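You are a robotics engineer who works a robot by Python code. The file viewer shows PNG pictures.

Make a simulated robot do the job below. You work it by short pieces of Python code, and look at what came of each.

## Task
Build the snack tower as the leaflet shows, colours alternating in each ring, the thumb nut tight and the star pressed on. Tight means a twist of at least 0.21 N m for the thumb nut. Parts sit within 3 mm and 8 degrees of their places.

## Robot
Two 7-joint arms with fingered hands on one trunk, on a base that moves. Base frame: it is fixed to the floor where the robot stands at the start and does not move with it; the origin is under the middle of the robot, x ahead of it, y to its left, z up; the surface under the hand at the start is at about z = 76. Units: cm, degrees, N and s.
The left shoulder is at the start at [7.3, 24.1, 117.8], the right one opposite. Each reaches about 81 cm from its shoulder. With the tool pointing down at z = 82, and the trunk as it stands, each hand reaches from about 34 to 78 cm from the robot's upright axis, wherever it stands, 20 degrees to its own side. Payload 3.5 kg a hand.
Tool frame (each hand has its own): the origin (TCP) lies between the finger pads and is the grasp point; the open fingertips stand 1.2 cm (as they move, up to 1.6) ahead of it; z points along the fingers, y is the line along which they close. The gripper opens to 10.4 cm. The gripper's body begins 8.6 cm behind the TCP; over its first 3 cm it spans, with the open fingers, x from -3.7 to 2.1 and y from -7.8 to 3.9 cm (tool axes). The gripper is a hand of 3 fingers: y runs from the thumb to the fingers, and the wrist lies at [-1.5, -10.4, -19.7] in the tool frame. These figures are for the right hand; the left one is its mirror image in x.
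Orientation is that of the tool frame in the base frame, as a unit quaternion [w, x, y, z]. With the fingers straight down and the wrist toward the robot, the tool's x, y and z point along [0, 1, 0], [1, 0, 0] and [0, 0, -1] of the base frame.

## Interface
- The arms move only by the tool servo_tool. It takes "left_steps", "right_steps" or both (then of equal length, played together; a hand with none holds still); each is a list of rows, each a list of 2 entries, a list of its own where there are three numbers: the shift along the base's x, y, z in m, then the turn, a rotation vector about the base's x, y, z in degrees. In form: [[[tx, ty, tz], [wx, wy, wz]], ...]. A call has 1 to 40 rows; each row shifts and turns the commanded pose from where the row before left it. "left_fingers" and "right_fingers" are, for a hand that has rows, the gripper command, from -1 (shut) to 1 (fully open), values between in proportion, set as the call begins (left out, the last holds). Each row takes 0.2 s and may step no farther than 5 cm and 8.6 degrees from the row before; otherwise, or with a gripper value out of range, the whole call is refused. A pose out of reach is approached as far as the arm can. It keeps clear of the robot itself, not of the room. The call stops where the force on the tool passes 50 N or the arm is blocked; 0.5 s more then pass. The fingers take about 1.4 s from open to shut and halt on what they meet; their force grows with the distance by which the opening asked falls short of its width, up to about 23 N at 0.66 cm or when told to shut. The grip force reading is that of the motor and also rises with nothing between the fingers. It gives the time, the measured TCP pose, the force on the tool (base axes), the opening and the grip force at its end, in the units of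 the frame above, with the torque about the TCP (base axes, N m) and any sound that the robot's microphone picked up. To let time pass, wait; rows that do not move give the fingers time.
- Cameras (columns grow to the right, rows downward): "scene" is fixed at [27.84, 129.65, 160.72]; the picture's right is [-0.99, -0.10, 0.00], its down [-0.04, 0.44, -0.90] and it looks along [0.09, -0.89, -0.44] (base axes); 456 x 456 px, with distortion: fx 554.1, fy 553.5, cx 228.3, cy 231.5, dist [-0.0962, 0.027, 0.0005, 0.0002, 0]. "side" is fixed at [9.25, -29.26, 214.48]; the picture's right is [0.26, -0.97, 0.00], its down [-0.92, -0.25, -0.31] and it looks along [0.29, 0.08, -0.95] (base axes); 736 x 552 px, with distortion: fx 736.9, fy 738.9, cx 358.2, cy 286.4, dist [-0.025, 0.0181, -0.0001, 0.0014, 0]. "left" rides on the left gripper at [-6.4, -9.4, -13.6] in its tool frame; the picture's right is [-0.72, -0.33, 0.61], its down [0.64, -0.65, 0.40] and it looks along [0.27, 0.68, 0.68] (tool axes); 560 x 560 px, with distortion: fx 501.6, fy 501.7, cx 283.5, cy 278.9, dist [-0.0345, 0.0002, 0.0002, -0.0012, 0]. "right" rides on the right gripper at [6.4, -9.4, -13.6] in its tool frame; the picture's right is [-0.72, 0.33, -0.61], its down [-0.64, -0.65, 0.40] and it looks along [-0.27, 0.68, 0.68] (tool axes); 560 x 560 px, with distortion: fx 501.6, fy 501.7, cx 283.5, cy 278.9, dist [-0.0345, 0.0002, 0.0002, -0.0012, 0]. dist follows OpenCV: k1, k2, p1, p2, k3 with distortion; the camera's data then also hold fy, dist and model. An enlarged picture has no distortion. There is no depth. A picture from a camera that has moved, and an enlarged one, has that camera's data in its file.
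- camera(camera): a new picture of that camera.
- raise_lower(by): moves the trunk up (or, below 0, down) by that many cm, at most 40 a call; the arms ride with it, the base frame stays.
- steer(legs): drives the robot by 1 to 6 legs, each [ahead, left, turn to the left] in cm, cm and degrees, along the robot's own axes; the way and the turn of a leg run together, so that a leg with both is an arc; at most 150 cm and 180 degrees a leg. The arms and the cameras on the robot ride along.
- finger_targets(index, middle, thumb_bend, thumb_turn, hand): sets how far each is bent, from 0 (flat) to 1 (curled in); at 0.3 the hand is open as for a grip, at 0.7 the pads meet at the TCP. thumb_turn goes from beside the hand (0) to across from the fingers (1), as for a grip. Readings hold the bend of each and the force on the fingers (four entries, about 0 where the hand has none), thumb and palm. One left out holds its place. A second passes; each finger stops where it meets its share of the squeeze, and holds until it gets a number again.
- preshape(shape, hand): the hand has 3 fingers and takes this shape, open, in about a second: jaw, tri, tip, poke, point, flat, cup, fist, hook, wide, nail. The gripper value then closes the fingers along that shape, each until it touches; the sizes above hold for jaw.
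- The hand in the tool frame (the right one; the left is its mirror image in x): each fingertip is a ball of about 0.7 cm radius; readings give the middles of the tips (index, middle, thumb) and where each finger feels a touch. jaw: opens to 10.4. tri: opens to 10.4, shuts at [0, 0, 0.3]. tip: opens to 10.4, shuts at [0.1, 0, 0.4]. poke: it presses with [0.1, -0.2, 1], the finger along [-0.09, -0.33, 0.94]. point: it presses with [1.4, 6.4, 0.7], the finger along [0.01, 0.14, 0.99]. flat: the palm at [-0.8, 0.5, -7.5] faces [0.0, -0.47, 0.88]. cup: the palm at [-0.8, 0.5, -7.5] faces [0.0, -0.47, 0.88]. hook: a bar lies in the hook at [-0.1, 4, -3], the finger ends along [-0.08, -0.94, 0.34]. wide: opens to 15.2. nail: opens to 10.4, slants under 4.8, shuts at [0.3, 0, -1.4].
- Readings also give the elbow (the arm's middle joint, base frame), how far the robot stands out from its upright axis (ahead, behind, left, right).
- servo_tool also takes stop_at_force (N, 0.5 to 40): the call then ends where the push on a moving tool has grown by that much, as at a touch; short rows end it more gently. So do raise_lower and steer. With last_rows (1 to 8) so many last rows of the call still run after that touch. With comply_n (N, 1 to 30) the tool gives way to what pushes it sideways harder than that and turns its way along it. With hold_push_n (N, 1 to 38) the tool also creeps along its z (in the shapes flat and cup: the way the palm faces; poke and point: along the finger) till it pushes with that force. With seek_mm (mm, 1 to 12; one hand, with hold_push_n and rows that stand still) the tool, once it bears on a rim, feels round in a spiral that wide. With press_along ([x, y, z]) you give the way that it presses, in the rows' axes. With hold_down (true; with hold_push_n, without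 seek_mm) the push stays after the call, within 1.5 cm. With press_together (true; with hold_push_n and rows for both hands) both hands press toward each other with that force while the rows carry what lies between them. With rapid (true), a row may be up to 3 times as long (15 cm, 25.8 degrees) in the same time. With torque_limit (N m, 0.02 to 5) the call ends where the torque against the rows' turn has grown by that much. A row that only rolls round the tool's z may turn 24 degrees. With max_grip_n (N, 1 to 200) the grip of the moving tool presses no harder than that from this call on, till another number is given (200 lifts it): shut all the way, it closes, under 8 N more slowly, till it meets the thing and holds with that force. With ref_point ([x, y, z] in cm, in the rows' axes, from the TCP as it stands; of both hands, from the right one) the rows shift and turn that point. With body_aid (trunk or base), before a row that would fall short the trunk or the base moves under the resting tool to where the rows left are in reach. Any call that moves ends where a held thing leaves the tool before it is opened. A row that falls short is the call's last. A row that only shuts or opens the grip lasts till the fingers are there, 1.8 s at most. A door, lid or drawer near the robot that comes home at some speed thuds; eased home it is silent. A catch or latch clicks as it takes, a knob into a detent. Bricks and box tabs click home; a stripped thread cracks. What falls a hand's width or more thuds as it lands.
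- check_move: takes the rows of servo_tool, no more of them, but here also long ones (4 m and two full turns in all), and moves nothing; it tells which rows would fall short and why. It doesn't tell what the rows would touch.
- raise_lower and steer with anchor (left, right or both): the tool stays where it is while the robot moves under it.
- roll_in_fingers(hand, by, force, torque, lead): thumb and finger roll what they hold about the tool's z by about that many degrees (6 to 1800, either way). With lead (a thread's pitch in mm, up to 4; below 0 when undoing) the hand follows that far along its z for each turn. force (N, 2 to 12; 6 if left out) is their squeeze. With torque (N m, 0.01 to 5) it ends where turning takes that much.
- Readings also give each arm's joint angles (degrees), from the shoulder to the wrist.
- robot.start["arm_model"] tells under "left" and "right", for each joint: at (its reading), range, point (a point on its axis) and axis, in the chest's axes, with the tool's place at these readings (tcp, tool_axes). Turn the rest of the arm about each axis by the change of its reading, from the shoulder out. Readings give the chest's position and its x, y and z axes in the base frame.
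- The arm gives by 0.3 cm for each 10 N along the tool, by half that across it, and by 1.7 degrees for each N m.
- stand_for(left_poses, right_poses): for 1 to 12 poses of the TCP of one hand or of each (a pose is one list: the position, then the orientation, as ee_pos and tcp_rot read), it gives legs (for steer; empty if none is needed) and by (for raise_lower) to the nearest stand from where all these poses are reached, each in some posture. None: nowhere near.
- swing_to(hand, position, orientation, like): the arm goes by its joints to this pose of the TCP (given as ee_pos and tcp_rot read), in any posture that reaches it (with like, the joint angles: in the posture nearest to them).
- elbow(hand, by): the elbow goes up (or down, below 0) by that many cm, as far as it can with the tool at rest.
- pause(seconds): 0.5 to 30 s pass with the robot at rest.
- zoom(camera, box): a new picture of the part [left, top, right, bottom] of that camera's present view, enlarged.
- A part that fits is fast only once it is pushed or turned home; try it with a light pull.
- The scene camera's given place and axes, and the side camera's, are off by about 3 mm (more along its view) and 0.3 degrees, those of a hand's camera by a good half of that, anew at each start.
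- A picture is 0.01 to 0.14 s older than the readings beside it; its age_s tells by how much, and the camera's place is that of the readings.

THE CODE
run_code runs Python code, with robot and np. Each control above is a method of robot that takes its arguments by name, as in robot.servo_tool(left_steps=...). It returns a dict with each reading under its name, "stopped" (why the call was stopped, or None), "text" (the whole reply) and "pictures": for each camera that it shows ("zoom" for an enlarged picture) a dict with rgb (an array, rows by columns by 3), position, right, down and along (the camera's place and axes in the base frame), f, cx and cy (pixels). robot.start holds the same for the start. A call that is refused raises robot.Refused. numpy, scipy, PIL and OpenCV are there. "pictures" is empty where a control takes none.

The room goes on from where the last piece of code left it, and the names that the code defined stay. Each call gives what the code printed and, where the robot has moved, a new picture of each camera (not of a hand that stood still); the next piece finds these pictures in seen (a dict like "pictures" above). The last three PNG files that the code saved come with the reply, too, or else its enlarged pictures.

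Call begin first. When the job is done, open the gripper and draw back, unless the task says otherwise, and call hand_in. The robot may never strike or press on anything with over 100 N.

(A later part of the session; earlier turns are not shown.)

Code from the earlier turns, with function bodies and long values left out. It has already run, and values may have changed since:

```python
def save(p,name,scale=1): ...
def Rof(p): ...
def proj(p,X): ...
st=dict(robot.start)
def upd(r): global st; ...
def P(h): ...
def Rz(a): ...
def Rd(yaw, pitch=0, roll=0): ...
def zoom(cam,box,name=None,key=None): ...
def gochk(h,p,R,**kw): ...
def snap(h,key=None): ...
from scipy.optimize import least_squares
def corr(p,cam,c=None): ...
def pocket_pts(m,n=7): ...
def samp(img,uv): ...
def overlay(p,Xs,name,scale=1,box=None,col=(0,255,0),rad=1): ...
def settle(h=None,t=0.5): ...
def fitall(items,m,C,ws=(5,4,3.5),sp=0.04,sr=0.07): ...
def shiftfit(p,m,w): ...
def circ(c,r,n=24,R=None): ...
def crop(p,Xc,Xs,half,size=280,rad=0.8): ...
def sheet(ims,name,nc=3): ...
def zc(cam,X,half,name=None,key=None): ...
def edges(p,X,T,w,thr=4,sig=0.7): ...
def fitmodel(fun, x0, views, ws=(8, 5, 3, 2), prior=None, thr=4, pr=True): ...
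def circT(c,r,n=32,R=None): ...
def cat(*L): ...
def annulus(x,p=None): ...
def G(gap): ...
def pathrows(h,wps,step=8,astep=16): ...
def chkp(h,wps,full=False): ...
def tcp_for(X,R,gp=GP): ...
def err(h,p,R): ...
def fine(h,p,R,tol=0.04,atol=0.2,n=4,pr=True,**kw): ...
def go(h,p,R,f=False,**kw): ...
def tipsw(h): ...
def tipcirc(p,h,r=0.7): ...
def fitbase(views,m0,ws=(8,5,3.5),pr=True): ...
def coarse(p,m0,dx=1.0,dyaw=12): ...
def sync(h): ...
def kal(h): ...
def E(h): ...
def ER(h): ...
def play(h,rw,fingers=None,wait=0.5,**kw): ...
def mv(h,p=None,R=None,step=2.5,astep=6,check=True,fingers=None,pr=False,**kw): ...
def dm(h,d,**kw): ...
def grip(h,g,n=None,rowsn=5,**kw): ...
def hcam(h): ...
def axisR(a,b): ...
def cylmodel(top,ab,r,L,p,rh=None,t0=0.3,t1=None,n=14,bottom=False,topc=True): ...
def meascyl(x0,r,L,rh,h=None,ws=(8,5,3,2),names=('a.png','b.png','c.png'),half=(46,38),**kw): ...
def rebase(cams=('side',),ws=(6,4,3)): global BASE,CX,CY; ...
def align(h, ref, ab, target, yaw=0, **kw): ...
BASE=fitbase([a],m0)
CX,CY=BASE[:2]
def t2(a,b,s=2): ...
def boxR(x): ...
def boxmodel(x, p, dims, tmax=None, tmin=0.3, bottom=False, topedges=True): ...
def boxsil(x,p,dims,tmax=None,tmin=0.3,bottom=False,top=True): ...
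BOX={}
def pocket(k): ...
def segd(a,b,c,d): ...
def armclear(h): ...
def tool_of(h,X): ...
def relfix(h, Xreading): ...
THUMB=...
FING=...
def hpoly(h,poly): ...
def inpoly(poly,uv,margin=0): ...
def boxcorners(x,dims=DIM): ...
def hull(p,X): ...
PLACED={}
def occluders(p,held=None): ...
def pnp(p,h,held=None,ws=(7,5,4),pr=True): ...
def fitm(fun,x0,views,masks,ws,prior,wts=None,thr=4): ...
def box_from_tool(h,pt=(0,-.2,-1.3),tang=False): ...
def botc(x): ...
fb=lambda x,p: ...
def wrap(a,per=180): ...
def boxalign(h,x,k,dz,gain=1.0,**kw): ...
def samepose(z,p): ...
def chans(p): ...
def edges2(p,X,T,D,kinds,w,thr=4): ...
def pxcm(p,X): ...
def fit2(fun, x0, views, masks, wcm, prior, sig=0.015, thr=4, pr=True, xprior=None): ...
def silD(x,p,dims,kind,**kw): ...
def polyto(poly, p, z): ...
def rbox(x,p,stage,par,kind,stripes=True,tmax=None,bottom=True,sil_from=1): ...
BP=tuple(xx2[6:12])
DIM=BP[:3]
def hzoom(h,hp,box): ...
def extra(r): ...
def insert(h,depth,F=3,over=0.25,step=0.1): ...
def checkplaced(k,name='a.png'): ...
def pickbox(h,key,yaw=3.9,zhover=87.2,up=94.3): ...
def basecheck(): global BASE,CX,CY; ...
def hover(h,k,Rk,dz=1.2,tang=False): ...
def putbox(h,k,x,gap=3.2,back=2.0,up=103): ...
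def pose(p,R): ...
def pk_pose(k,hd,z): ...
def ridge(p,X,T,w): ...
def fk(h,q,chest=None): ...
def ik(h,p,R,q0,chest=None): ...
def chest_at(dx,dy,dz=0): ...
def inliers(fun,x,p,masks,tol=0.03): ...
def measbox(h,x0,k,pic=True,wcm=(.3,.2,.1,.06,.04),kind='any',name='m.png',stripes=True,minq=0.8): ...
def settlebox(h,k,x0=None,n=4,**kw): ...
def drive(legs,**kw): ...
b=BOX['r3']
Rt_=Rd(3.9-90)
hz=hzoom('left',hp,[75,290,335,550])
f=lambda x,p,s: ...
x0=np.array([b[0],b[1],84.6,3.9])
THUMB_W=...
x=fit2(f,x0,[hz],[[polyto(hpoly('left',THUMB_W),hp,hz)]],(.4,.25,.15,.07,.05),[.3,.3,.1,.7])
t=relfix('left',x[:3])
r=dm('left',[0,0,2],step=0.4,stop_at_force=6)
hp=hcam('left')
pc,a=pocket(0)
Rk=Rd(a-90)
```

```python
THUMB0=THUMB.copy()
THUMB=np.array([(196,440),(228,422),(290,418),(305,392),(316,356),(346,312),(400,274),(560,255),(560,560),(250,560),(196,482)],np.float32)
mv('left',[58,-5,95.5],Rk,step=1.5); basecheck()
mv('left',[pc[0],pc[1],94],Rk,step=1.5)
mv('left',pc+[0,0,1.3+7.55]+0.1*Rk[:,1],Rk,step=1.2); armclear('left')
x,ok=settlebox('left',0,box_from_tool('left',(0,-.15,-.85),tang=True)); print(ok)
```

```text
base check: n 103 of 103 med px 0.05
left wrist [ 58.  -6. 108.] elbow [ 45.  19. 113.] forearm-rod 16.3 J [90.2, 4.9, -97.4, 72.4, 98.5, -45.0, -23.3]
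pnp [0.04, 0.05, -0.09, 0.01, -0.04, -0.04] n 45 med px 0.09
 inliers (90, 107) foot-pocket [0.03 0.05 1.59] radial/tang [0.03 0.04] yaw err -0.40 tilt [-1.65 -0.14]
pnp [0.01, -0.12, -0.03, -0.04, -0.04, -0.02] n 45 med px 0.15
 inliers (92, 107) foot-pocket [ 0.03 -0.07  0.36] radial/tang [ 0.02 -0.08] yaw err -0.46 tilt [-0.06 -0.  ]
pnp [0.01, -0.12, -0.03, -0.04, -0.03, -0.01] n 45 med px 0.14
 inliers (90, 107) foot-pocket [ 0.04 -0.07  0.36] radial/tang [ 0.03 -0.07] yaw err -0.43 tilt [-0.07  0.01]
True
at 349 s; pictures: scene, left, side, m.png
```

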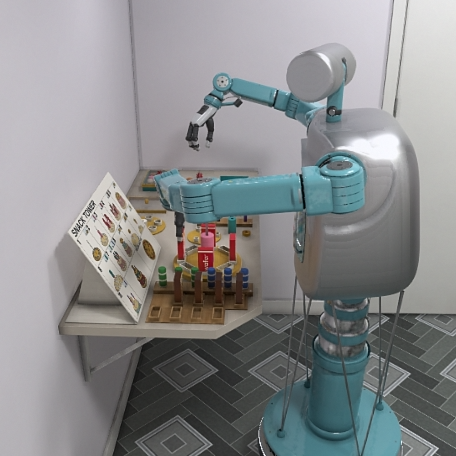

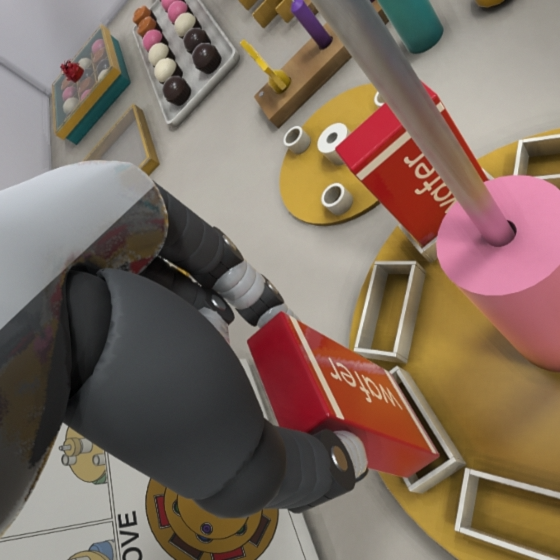

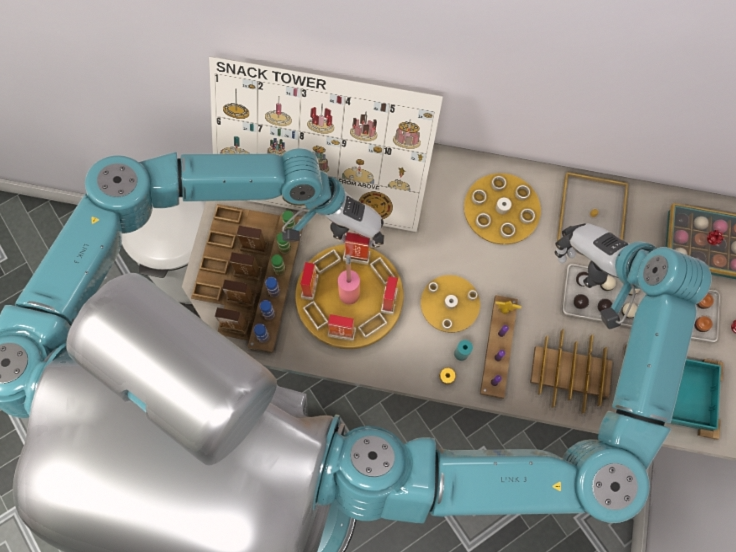

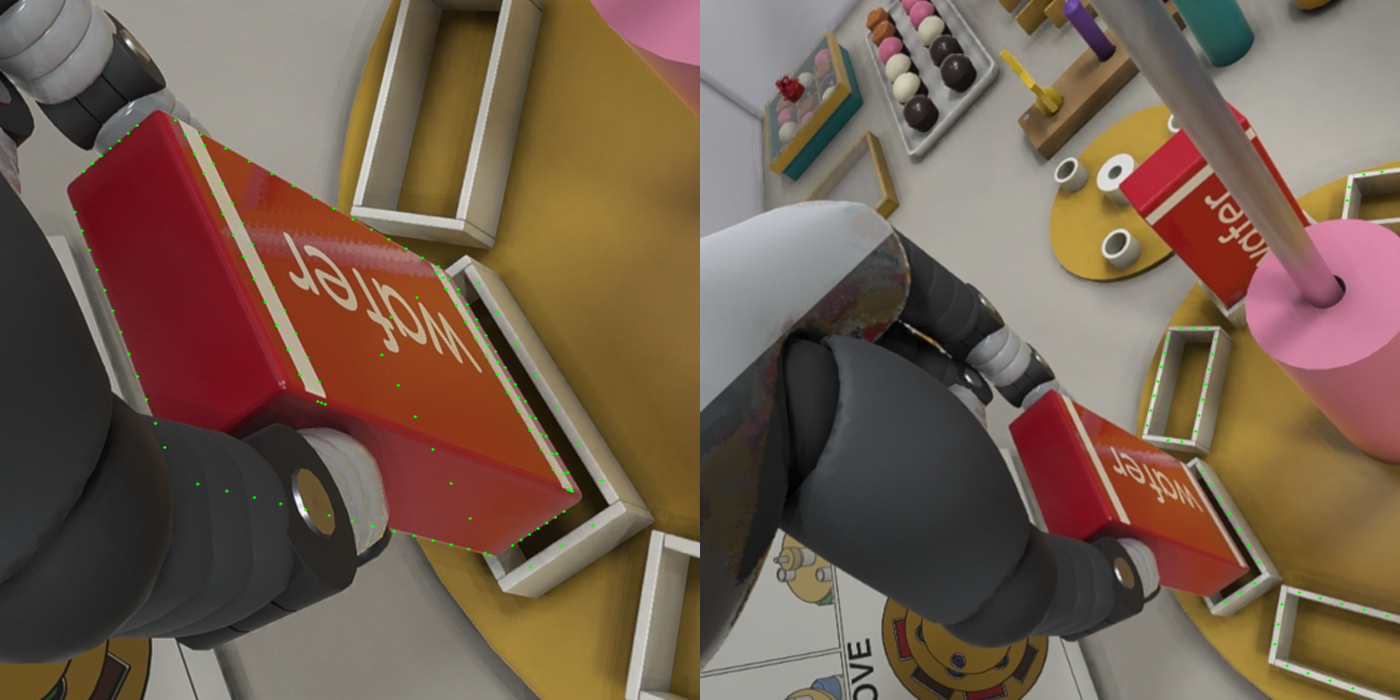

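```python
dm('left',[-0.02,0.06,0])
putbox('left',0,x,gap=5.6,back=1.0,up=96)
THUMB=THUMB0.copy()
mv('left',[57,4,99],Rd(-70))
upd(robot.preshape(shape='tri',hand='left')); settle()
checkplaced(0); basecheck()
```

```text
STOP: stopped in row 19 (left hand): the force on the tool changed by as much as was asked; the commanded pose now lies on the row's line, as far along as the tool got F [-0.2, -0.3, 1.2]
 went 1.66 of 1.57 F [-0.7, -0.5, 1.4] stop
gap 5.6 grip 0.0 ff [0.0, 0.0, 0.0, 0.0, 0.1, 0.0] tips [[-0.06, 3.43, 0.38], [0.83, -0.27, -4.78], [-0.03, -3.62, 0.31]] F [-0.6, 0.6, 0.4]
 placed 0 top off [-0.01 -0.01] yaw 0.41
 base check: n 83 of 83 med px 0.05
at 366 s; pictures: scene, left, side, a.png
```

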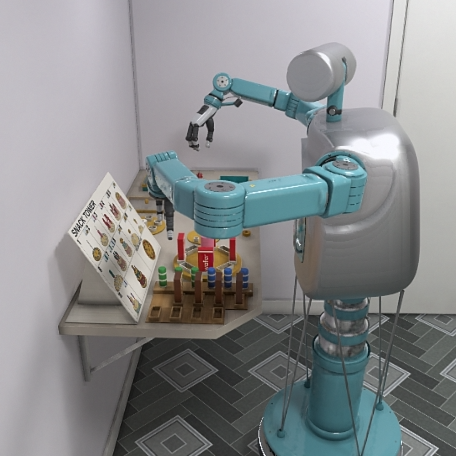

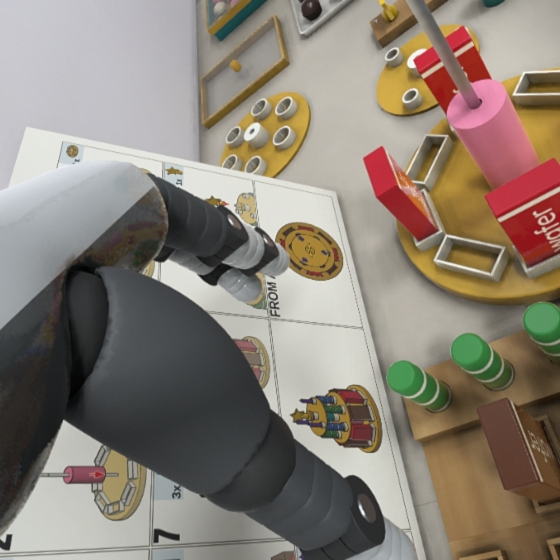

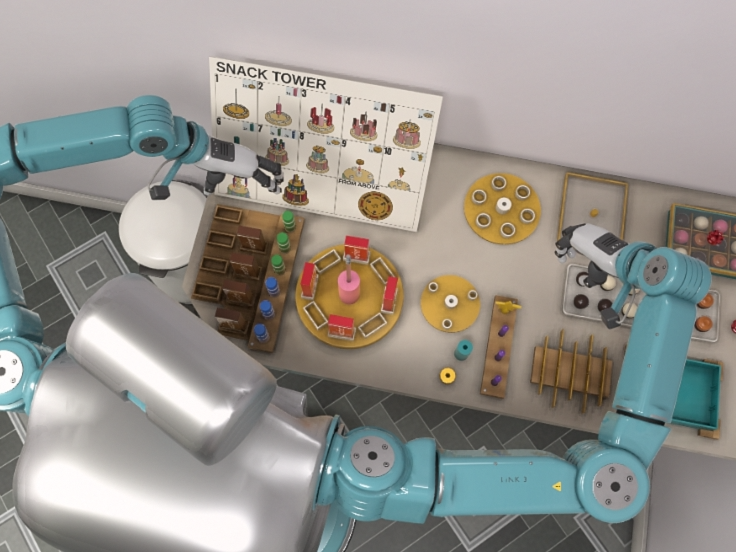

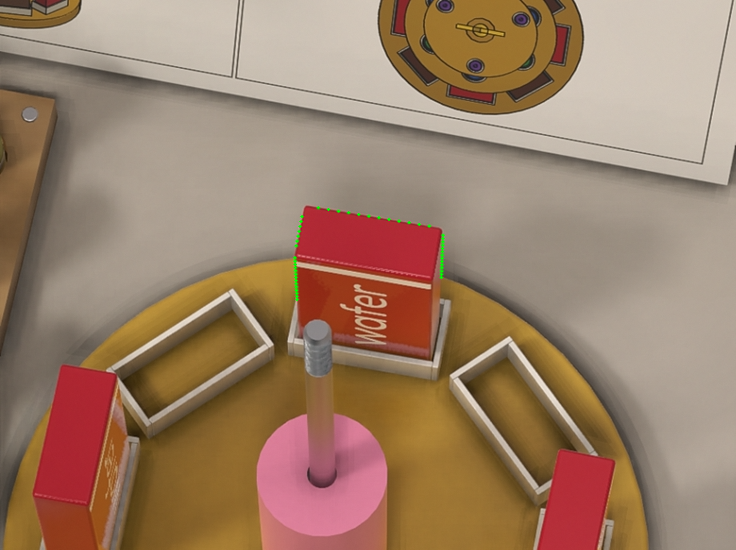

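```python
def hidden_by_box(cam,X,x,grow=0.08):
    R=boxR(x); c=np.array(x[:3])-DIM[2]/2*R[:,2]; hs=np.array(DIM)/2+grow
    o=(cam-c)@R; d=(X-cam)@R
    with np.errstate(divide='ignore',invalid='ignore'):
        t1=(-hs-o)/d; t2=(hs-o)/d
    tn=np.minimum(t1,t2).max(1); tf=np.maximum(t1,t2).min(1)
    return (tn<tf)&(tn<1)&(tf>0)
def rimvis(p,X,held=None):
    keep=~inpoly(occluders(p)[0],proj(p,X),4) | (np.linalg.norm(X-p['position'],axis=1)<np.linalg.norm(np.array([CX,CY,79])-p['position'])-1)
    for x in list(PLACED.values()): keep&=~hidden_by_box(np.array(p['position']),X,x)
    if held is not None: keep&=~hidden_by_box(np.array(p['position']),X,held,0.3)
    return keep
def pnp(p,h,held=None,ws=(7,5,4),pr=True):
    X,T=pocket_pts(BASE,9); uv0=proj(p,X)
    keep=(uv0>8).all(1)&(uv0<552).all(1)&((X-np.array(p['position']))@Rof(p)[2]>5)&rimvis(p,X,held)
    for H in [hpoly(h,THUMB),hpoly(h,FING)]: keep&=~inpoly(H,uv0,6)
    X,T=X[keep],T[keep]; c=np.zeros(6)
    for w in ws:
        uv,n,ok=ridge(corr(p,h,c),X,T,w)
        f=lambda c:np.r_[(((proj(corr(p,h,c),X)-uv)*n).sum(1))[ok]/0.5,c/np.array([.1,.1,.1,.1,.1,.1])]
        s=least_squares(f,c,loss='soft_l1',f_scale=2 if w>5 else 1); c=s.x
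    if pr: print('pnp',c.round(2).tolist(),'n',ok.sum(),'of',len(X),'med px %.2f'%(np.median(abs(s.fun))*.5))
    return corr(p,h,c),X[ok]
def basecheck():
    v=zc('side',[CX,CY,78.5],60); X,T=pocket_pts(BASE); u0=proj(v,X); keep=rimvis(v,X)
    uv,n,ok=ridge(v,X,T,4); ok&=keep; e=((u0-uv)*n).sum(1)[ok]
    print(' base check: n',ok.sum(),'of',keep.sum(),'med px %.2f'%np.median(abs(e)))
    if ok.sum()<25 or np.median(abs(e))>0.6: raise RuntimeError('base may have moved')
mv('left',[55,6,98],Rd(3.9),fingers=G(3.3))
pickbox('left','b3',up=95.5)
pc,a=pocket(1); Rk=Rd(a-180)
w=[([55,-2,95.5],Rd(-65)),([pc[0]+.5,pc[1]+.6,95.5],Rk),([pc[0],pc[1],85],Rk)]
print(chkp('left',w))
```

```text
left wrist [ 44.   5. 107.] elbow [ 43.  32. 116.] forearm-rod 23.8 J [97.1, 29.9, -110.1, 121.8, 40.2, -81.2, 106.6]
 fit [54.56, 4.38, 84.49, 3.52] sd [0.02, 0.01, 0.03, 0.19] med mm 0.03 [44]
 off [ 0.03  0.07 -0.11 -0.38]
gap 1.44 grip 8.2 ff [3.4, 4.3, 0.1, 0.0, 7.8, 0.1] tips [[-0.89, 1.5, 0.31], [0.85, 1.4, 0.39], [0.04, -1.45, 0.26]] F [-0.7, 0.5, 1.1]
left t 382.8 pos [54.61  4.3  95.31] yaw 4.1 z [-0.002, 0.004, -1.0] F [0.3, 0.2, 0.0] T [-0.02, 0.01, -0.01] gap 1.45 grip 8.1 stopped None
(True, 'every row is in reach')
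at 383 s; pictures: scene, left, side, a.png
```

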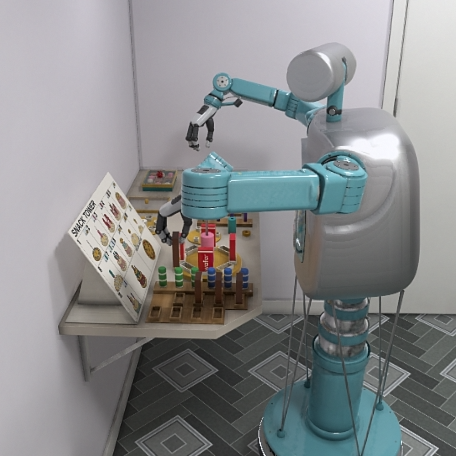

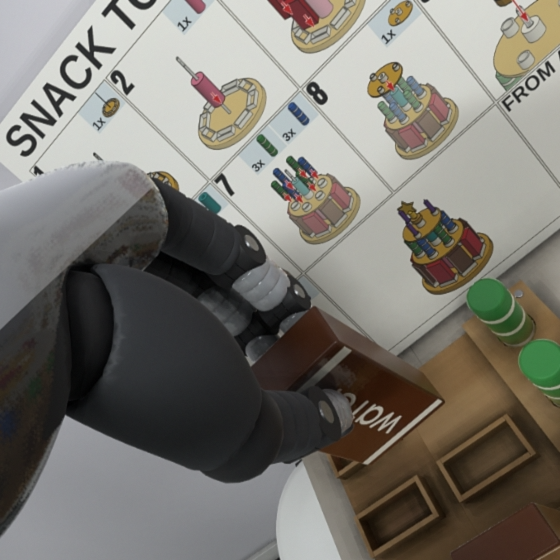

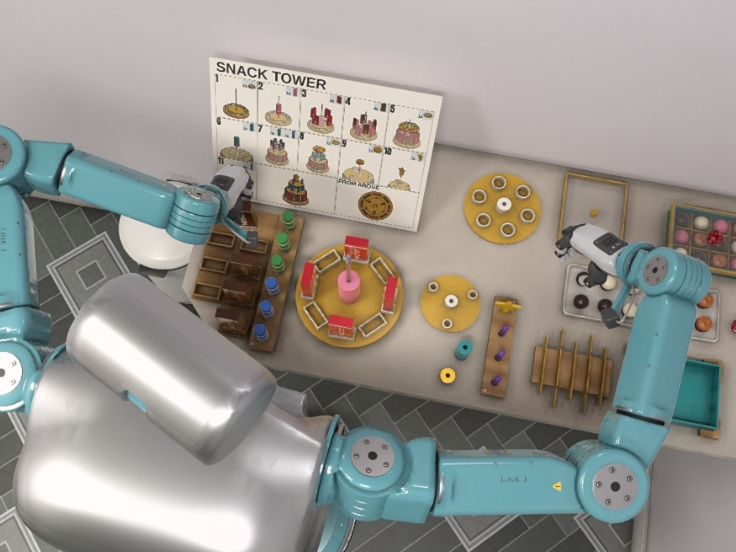

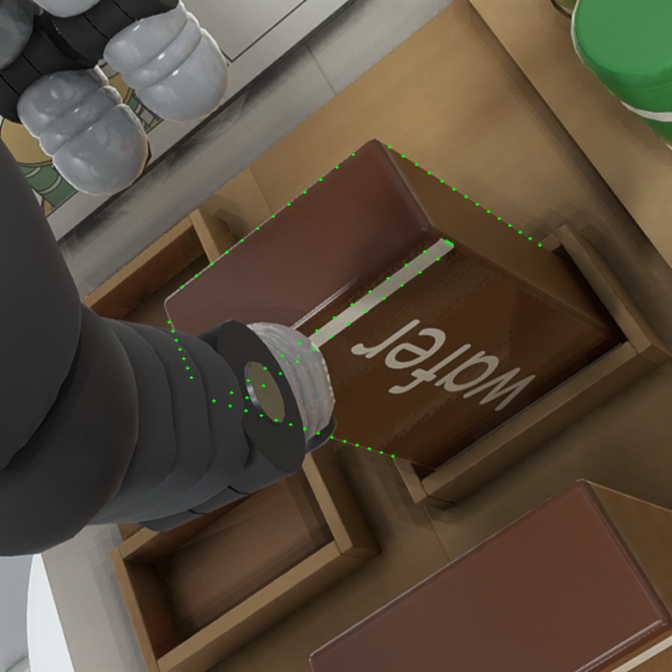

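```python
def between(h,k,Rk):
    pc,a=pocket(k)
    mv(h,pc+[0,0,8.3+7.1]+0.15*Rk[:,1],Rk,step=1.2); armclear(h)
    x=measbox(h,box_from_tool(h,(0,-.1,-1.3)),k,name='b.png')
    x=boxalign(h,x,k,7.9)
    r=dm(h,[0,0,-6.8],step=0.45,stop_at_force=3)
    if r['stopped']: raise RuntimeError('touch between neighbours')
    x[2]-=6.8
    return settlebox(h,k,x)
mv('left',*w[0],step=1.5); basecheck(); mv('left',*w[1],step=1.5)
x,ok=between('left',1,Rk); print(ok)
```

```text
base check: n 119 of 124 med px 0.10
left wrist [ 62.  -4. 114.] elbow [ 46.  18. 115.] forearm-rod 23.5 J [94.2, 4.4, -89.4, 63.6, 121.5, -77.4, -75.6]
pnp [-0.04, -0.11, 0.08, 0.01, -0.04, 0.11] n 69 of 84 med px 0.18
 inliers (80, 84) foot-pocket [-0.09 -0.07  8.37] radial/tang [-0.11  0.02] yaw err 1.85 tilt [0.48 0.71]
pnp [0.01, -0.08, 0.09, 0.0, -0.18, 0.03] n 44 of 60 med px 0.21
 inliers (83, 84) foot-pocket [-0.08 -0.04  1.24] radial/tang [-0.08  0.03] yaw err 0.63 tilt [-0.02  0.12]
pnp [-0.11, -0.12, -0.02, -0.02, -0.17, -0.02] n 32 of 46 med px 0.31
 inliers (82, 84) foot-pocket [-0.07  0.05  0.29] radial/tang [-0.01  0.08] yaw err -0.12 tilt [ 0.01 -0.35]
pnp [-0.11, -0.1, 0.08, -0.01, -0.29, -0.04] n 32 of 47 med px 0.29
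 inliers (84, 84) foot-pocket [-0.04 -0.04  0.3 ] radial/tang [-0.05  0.  ] yaw err -0.17 tilt [ 0.1  -0.28]
True
at 398 s; pictures: scene, left, side, b.png, m.png
```

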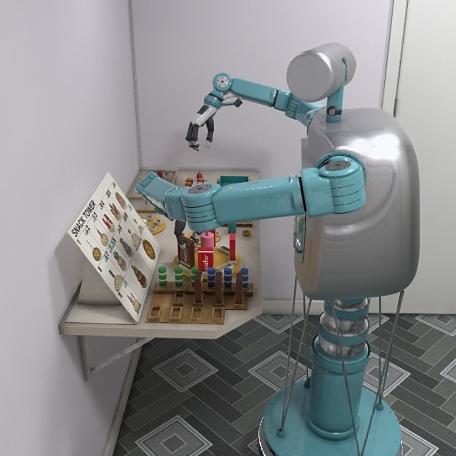

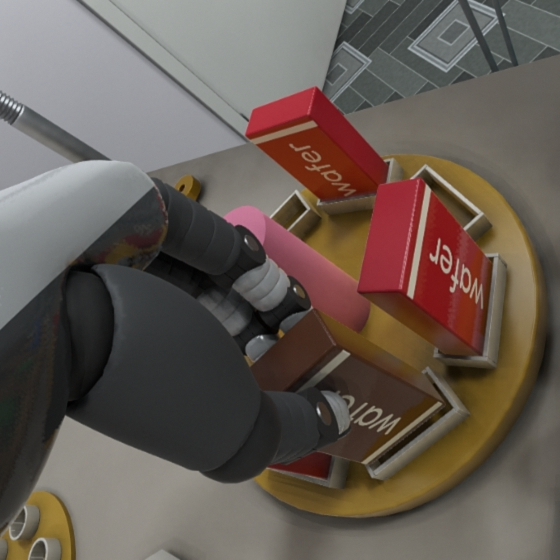

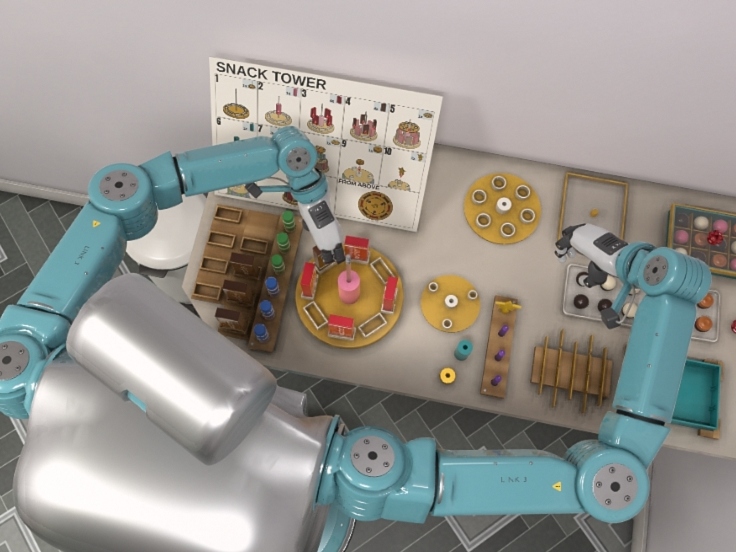

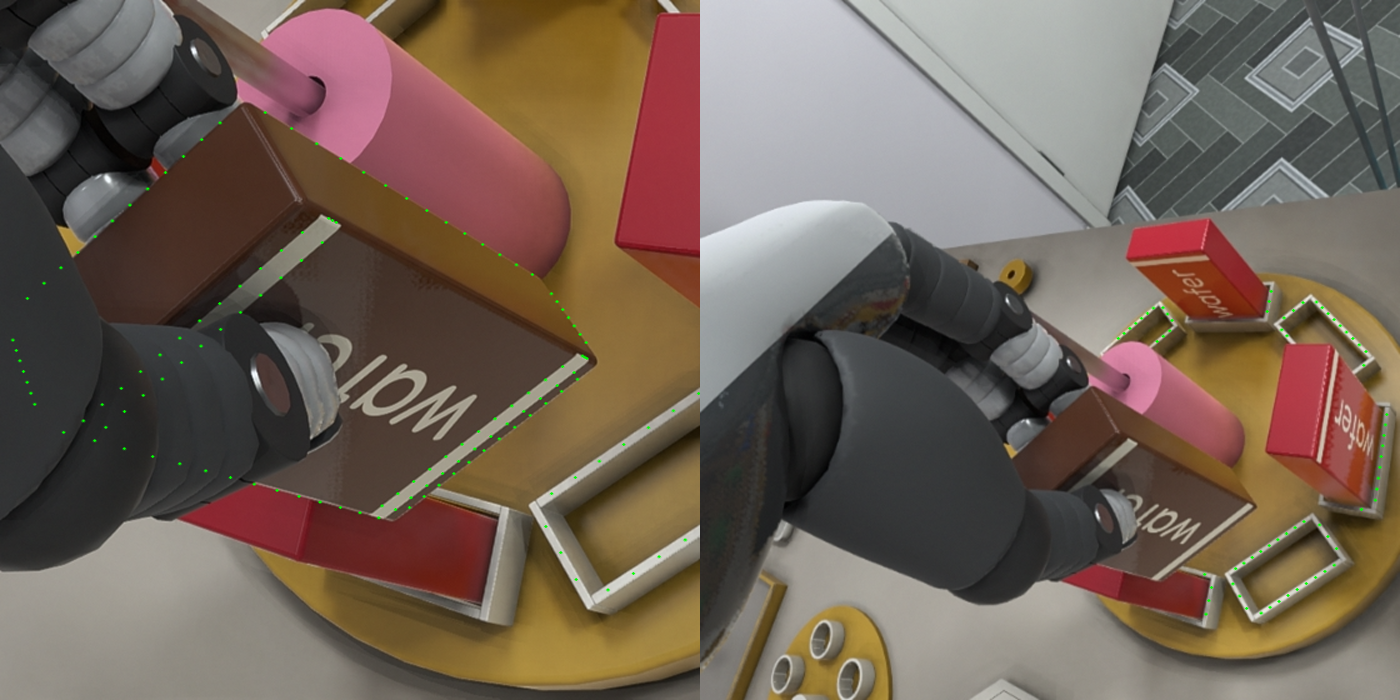

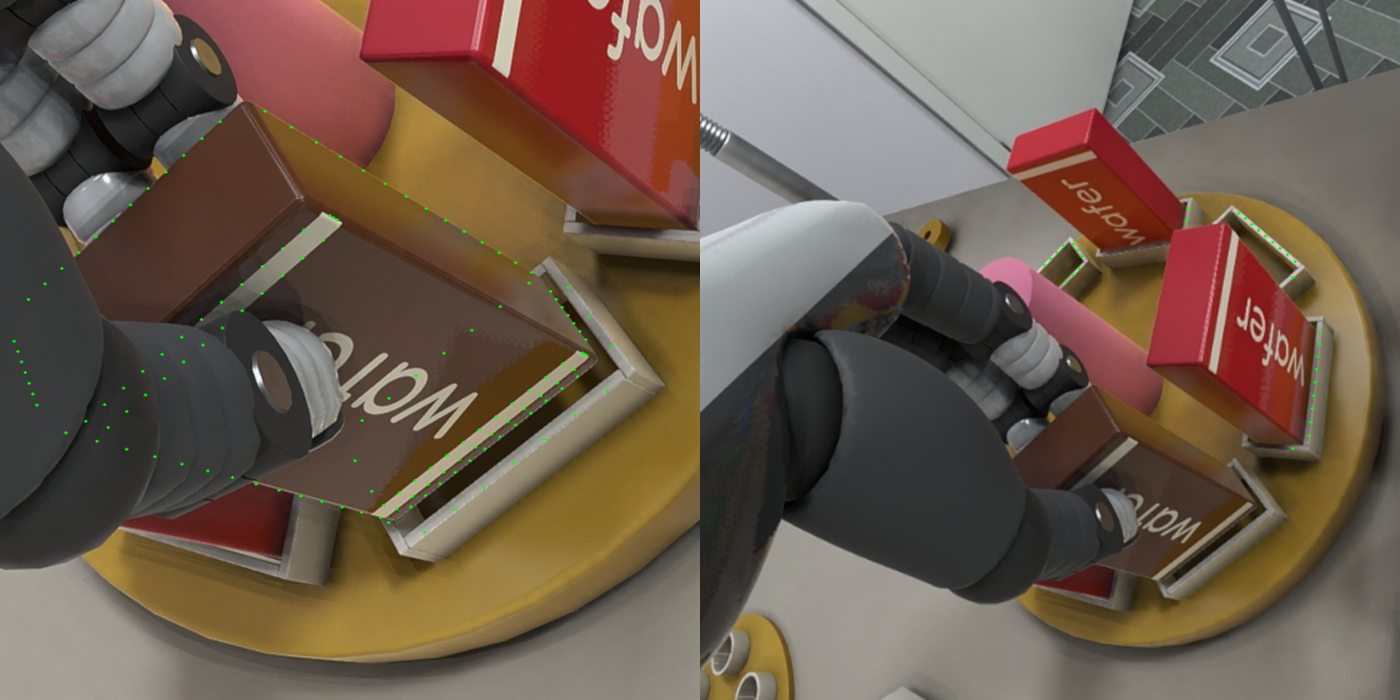

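```python
putbox('left',1,x,up=98)
mv('left',[55,5,100],Rd(-65))
mv('left',[52,35,100],Rd(-10,10))
mv('left',[50,45,86],Rd(10,25))
checkplaced(1); basecheck()
b=BOX['b2']; pc,a=pocket(7); Rk=Rd(a-180)
w=[([54,-30,108],Rd(20)),([51,-4,106],Rd(4)),([b[0],b[1],96],Rd(3.9)),([b[0],b[1],83.3],Rd(3.9)),([b[0],b[1],109],Rd(10)),([53,-12,109],Rd(70)),([pc[0]+1,pc[1]-1,108],Rd(110)),([pc[0]+1,pc[1]-1,96],Rk),([pc[0],pc[1],85],Rk)]
print(chkp('right',w))
```

```text
STOP: stopped in row 18 (left hand): the force on the tool changed by as much as was asked; the commanded pose now lies on the row's line, as far along as the tool got F [-0.2, -0.1, 0.6]
 went 1.50 of 1.51 F [-0.4, -0.2, 1.4] stop
gap 3.09 grip 0.1 ff [0.0, 0.0, 0.0, 0.1, 0.1, 0.0] tips [[-0.81, 2.3, 0.4], [0.91, 2.28, 0.43], [0.0, -2.45, 0.27]] F [-0.1, 0.4, 0.4]
 placed 1 top off [-0.06  0.01] yaw 0.22
 base check: n 100 of 114 med px 0.15
(True, 'every row is in reach')
at 419 s; pictures: scene, left, side, a.png
```

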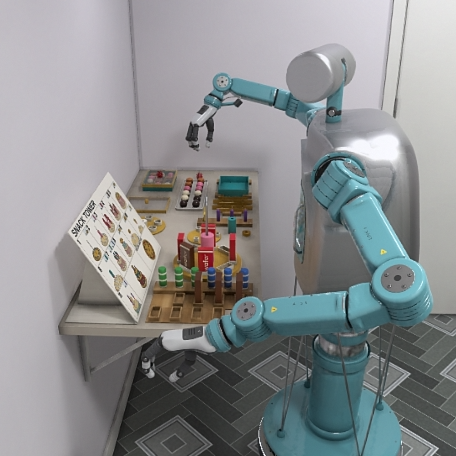

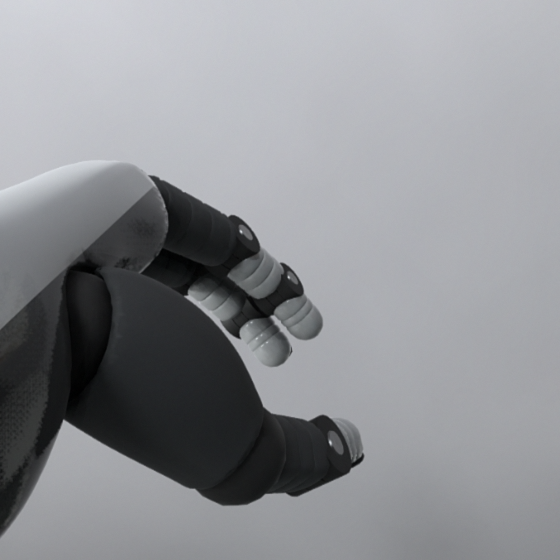

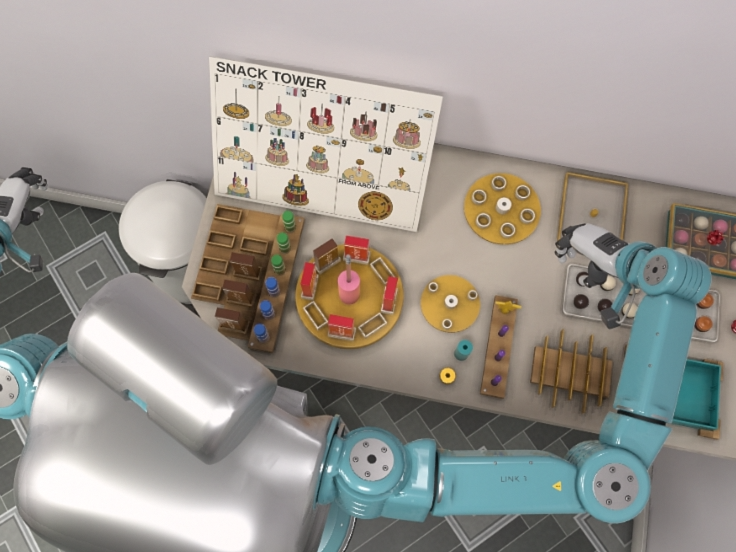

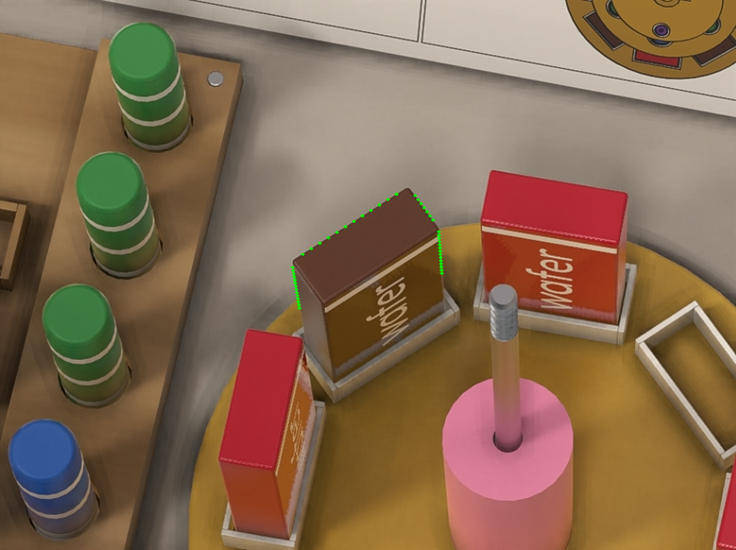

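```python
mv('right',*w[0]); mv('right',*w[1],fingers=G(3.3)); armclear('right')
mv('right',*w[2]); armclear('right')
mv('right',[b[0],b[1],90],Rd(3.9)); armclear('right')
q,e=ik('right',np.array([b[0],b[1],83.3]),Rd(3.9),st['right_joint angles']); pts=fk('right',q)[2]; print(pts[3],pts[5],segd(pts[3],pts[5],np.array([CX,CY,78.]),np.array([CX,CY,99.2])))
```

```text
right wrist [ 41.  -6. 126.] elbow [ 45. -34. 123.] forearm-rod 26.4 J [108.6, 14.3, -82.8, 117.6, 66.2, -99.6, 95.7]
right wrist [ 39.   2. 116.] elbow [ 45. -25. 118.] forearm-rod 19.0 J [99.3, -1.4, -94.0, 108.5, 53.7, -96.1, 105.2]
right wrist [ 39.   2. 110.] elbow [ 46. -26. 113.] forearm-rod 14.4 J [91.8, -1.4, -99.5, 107.0, 45.1, -93.6, 106.6]
[ 44.5  -24.8  109.86] [ 38.73   1.73 103.03] 10.949072856892299
at 428 s; pictures: scene, right, side
```

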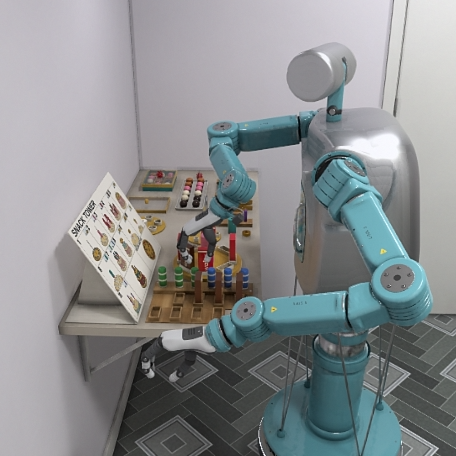

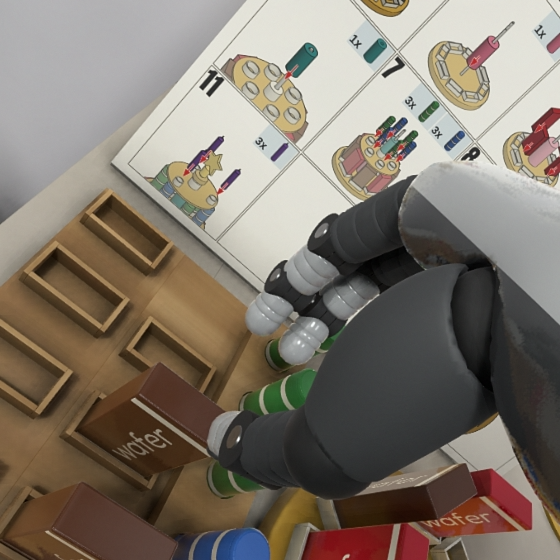

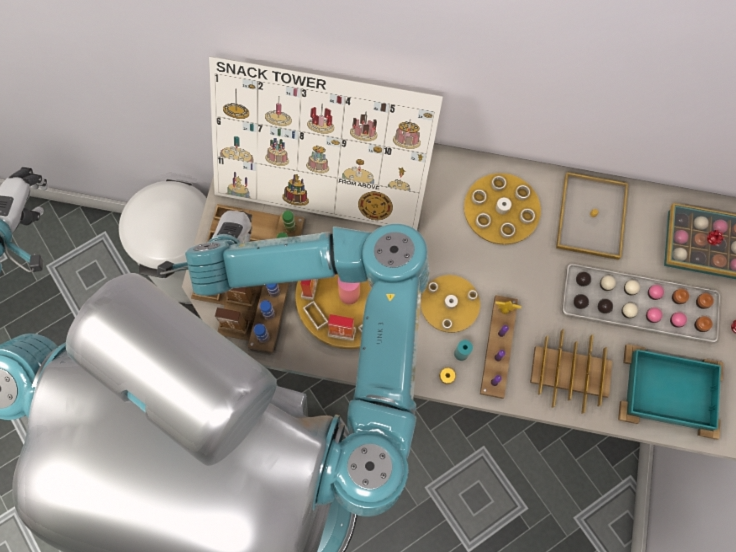

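```python
pickbox('right','b2',up=96)
for p,R in w[4:8]: mv('right',p,R,step=2)
basecheck()
x,ok=between('right',7,Rk); print(ok)
```

```text
right wrist [ 39.   2. 107.] elbow [ 45. -25. 111.] forearm-rod 12.2 J [86.3, -1.6, -99.8, 105.0, 39.8, -94.2, 105.3]
 fit [49.11, 3.88, 84.62, 3.95] sd [0.02, 0.01, 0.03, 0.18] med mm 0.04 [43]
 off [ 0.06 -0.06  0.02  0.05]
gap 1.45 grip 7.8 ff [3.2, 4.4, 0.1, 0.1, 7.6, 0.0] tips [[0.84, 1.33, 0.29], [-0.71, 1.13, 0.46], [0.03, -1.61, 0.31]] F [0.3, 0.2, 0.5]
right t 441.0 pos [49.44  3.94 95.93] yaw 3.5 z [-0.0, 0.003, -1.0] F [0.5, 0.3, -0.2] T [-0.01, 0.0, 0.01] gap 1.45 grip 8.3 stopped None
 base check: n 98 of 114 med px 0.15
right wrist [ 64. -27. 114.] elbow [ 42. -43. 111.] forearm-rod 22.1 J [81.8, 32.1, -67.9, 76.4, 110.4, -103.0, -92.5]
pnp [0.05, -0.06, 0.06, -0.04, 0.02, -0.05] n 68 of 85 med px 0.10
 inliers (81, 84) foot-pocket [0.15 0.2  8.44] radial/tang [-0.02  0.25] yaw err -1.91 tilt [0.27 0.05]
pnp [-0.15, -0.1, 0.19, 0.04, -0.01, 0.11] n 42 of 62 med px 0.34
 inliers (84, 84) foot-pocket [-0.19  0.03  0.87] radial/tang [-0.16 -0.1 ] yaw err -0.13 tilt [-0.05  0.07]
pnp [-0.0, -0.05, 0.11, 0.02, 0.1, 0.01] n 30 of 47 med px 0.14
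 inliers (84, 84) foot-pocket [ 0.07 -0.04  0.61] radial/tang [0.08 0.01] yaw err -0.05 tilt [-0.22 -0.06]
True
at 459 s; pictures: scene, right, side, a.png, b.png, m.png
```

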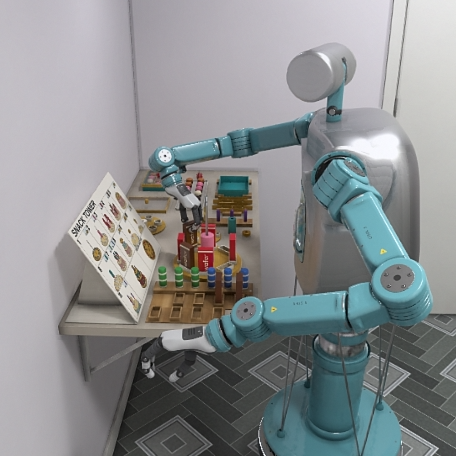

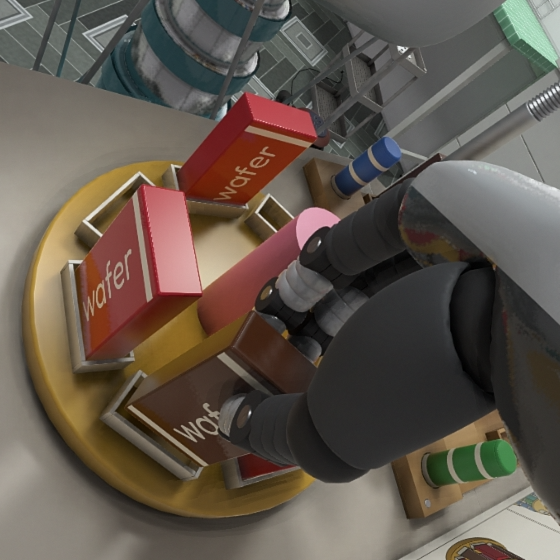

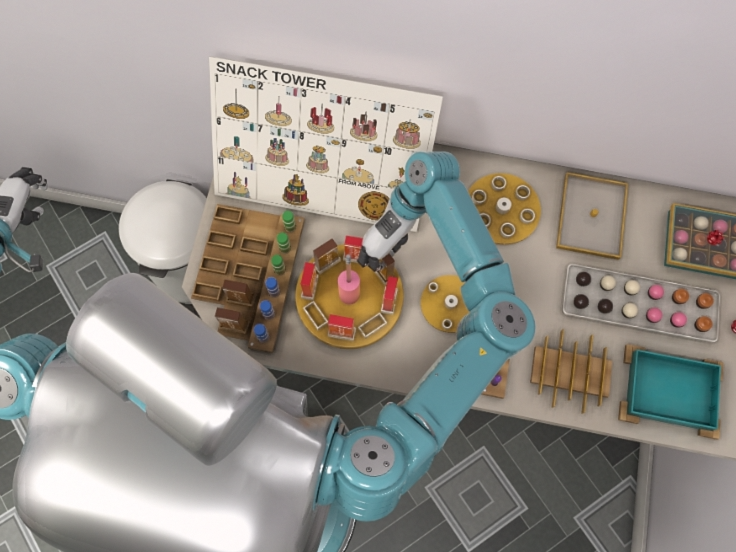

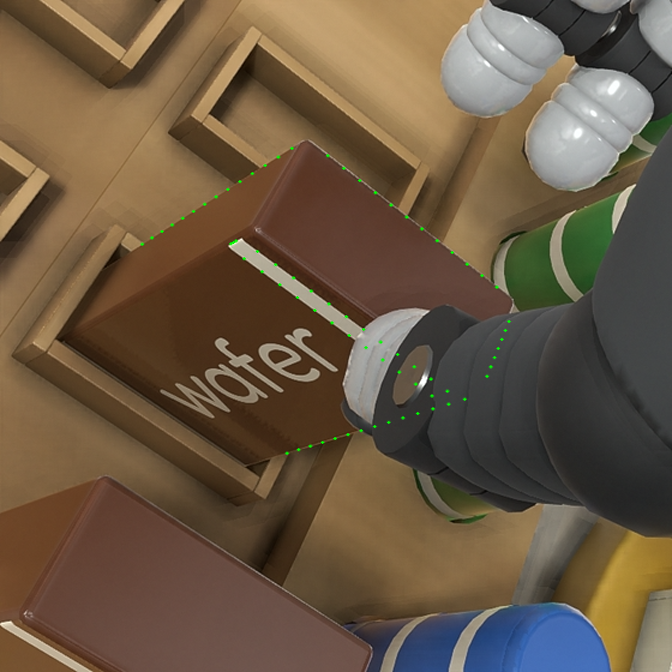

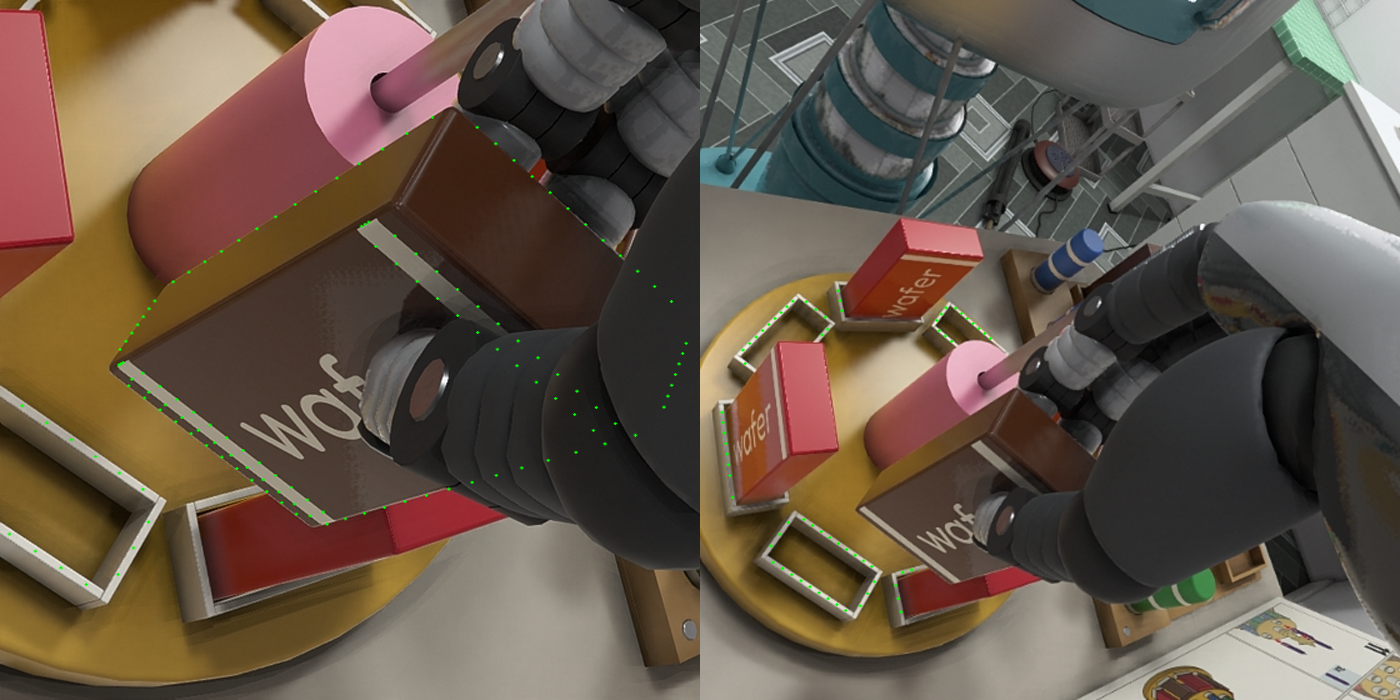

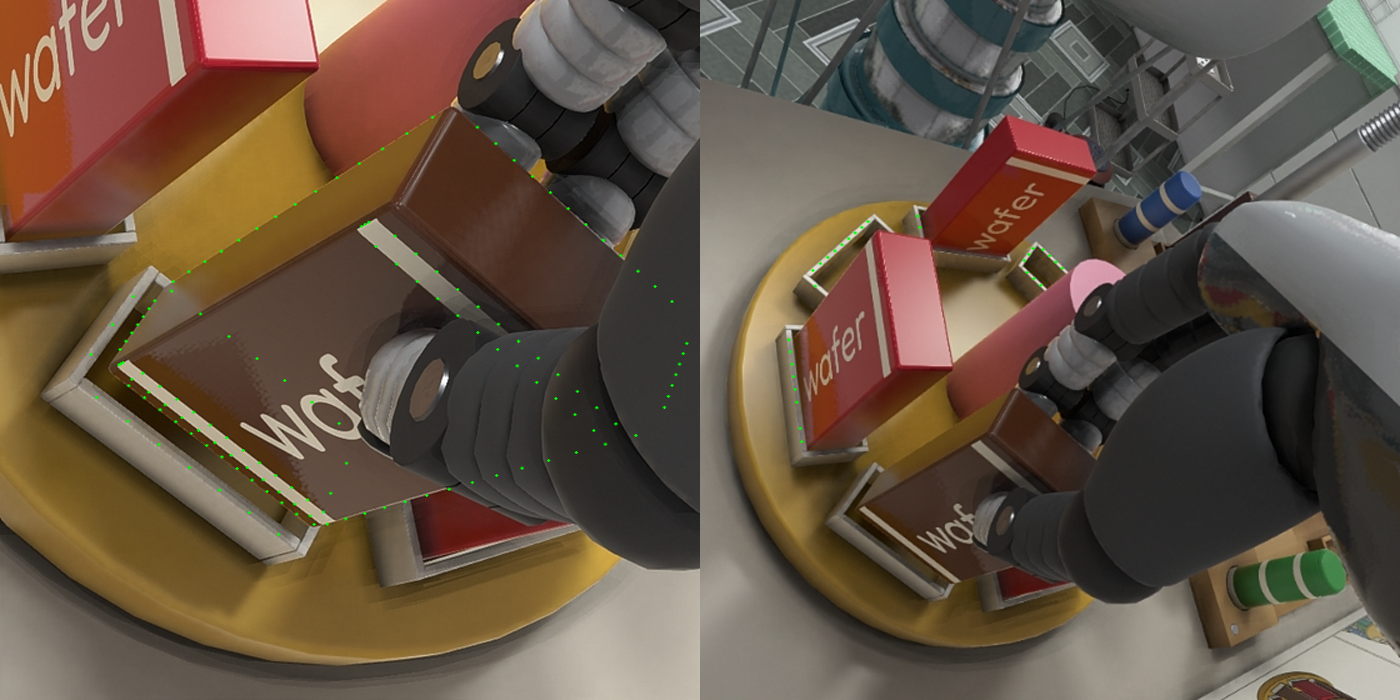

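```python
def rim_edges(cam,n=9,th=0.1):
    cx,cy,z,yaw,r,hl,hw=BASE; A=[];T=[];D=[]
    for k in range(8):
        a=np.radians(yaw+45*k); er=np.array([np.cos(a),np.sin(a),0]); et=np.array([-np.sin(a),np.cos(a),0]); c=np.array([cx,cy,z])+r*er
        for s in(-1,1):
            for (nn,tt,off,ts) in((er,et,hw,np.linspace(-.82,.82,n)*hl),(et,er,hl,np.linspace(-.65,.65,4)*hw)):
                p0=c+s*off*nn; side=np.sign((cam-p0)@nn)
                for t in ts: A.append(p0+t*tt-side*th*nn);T.append(tt);D.append(side*nn)
    return np.array(A),np.array(T),np.array(D)
def pnp(p,h,held=None,ws=(5,3,2),pr=True,hz=None):
    X,T,D=rim_edges(np.array(p['position'])); uv0=proj(p,X)
    keep=(uv0>8).all(1)&(uv0<552).all(1)&((X-np.array(p['position']))@Rof(p)[2]>5)&rimvis(p,X)
    if held is not None: keep&=~hidden_by_box(np.array(p['position']),X,held,0.1)
    for H in [hpoly(h,THUMB),hpoly(h,FING)]: keep&=~inpoly(H,uv0,6)
    X,T,D=X[keep],T[keep],D[keep]; c=np.zeros(6); chans(p)
    for w in ws:
        uv,n,ok=edges2(corr(p,h,c),X,T,D,['white']*len(X),w,thr=8)
        f=lambda c:np.r_[(((proj(corr(p,h,c),X)-uv)*n).sum(1))[ok]/0.5,c/np.array([.12,.12,.12,.1,.1,.1])]
        s=least_squares(f,c,loss='soft_l1',f_scale=2 if w>4 else .7); c=s.x
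    if pr: print('pnp',c.round(2).tolist(),'n',ok.sum(),'of',len(X),'med px %.2f'%(np.median(abs(s.fun))*.5))
    return corr(p,h,c),X[ok]
x=measbox('right',x,7)
```

```text
pnp [-0.05, -0.0, 0.08, -0.03, 0.04, -0.05] n 56 of 63 med px 0.14
 inliers (83, 84) foot-pocket [ 0.09 -0.07  0.59] radial/tang [0.11 0.  ] yaw err -0.08 tilt [-0.2   0.01]
at 459 s; pictures: m.png
```

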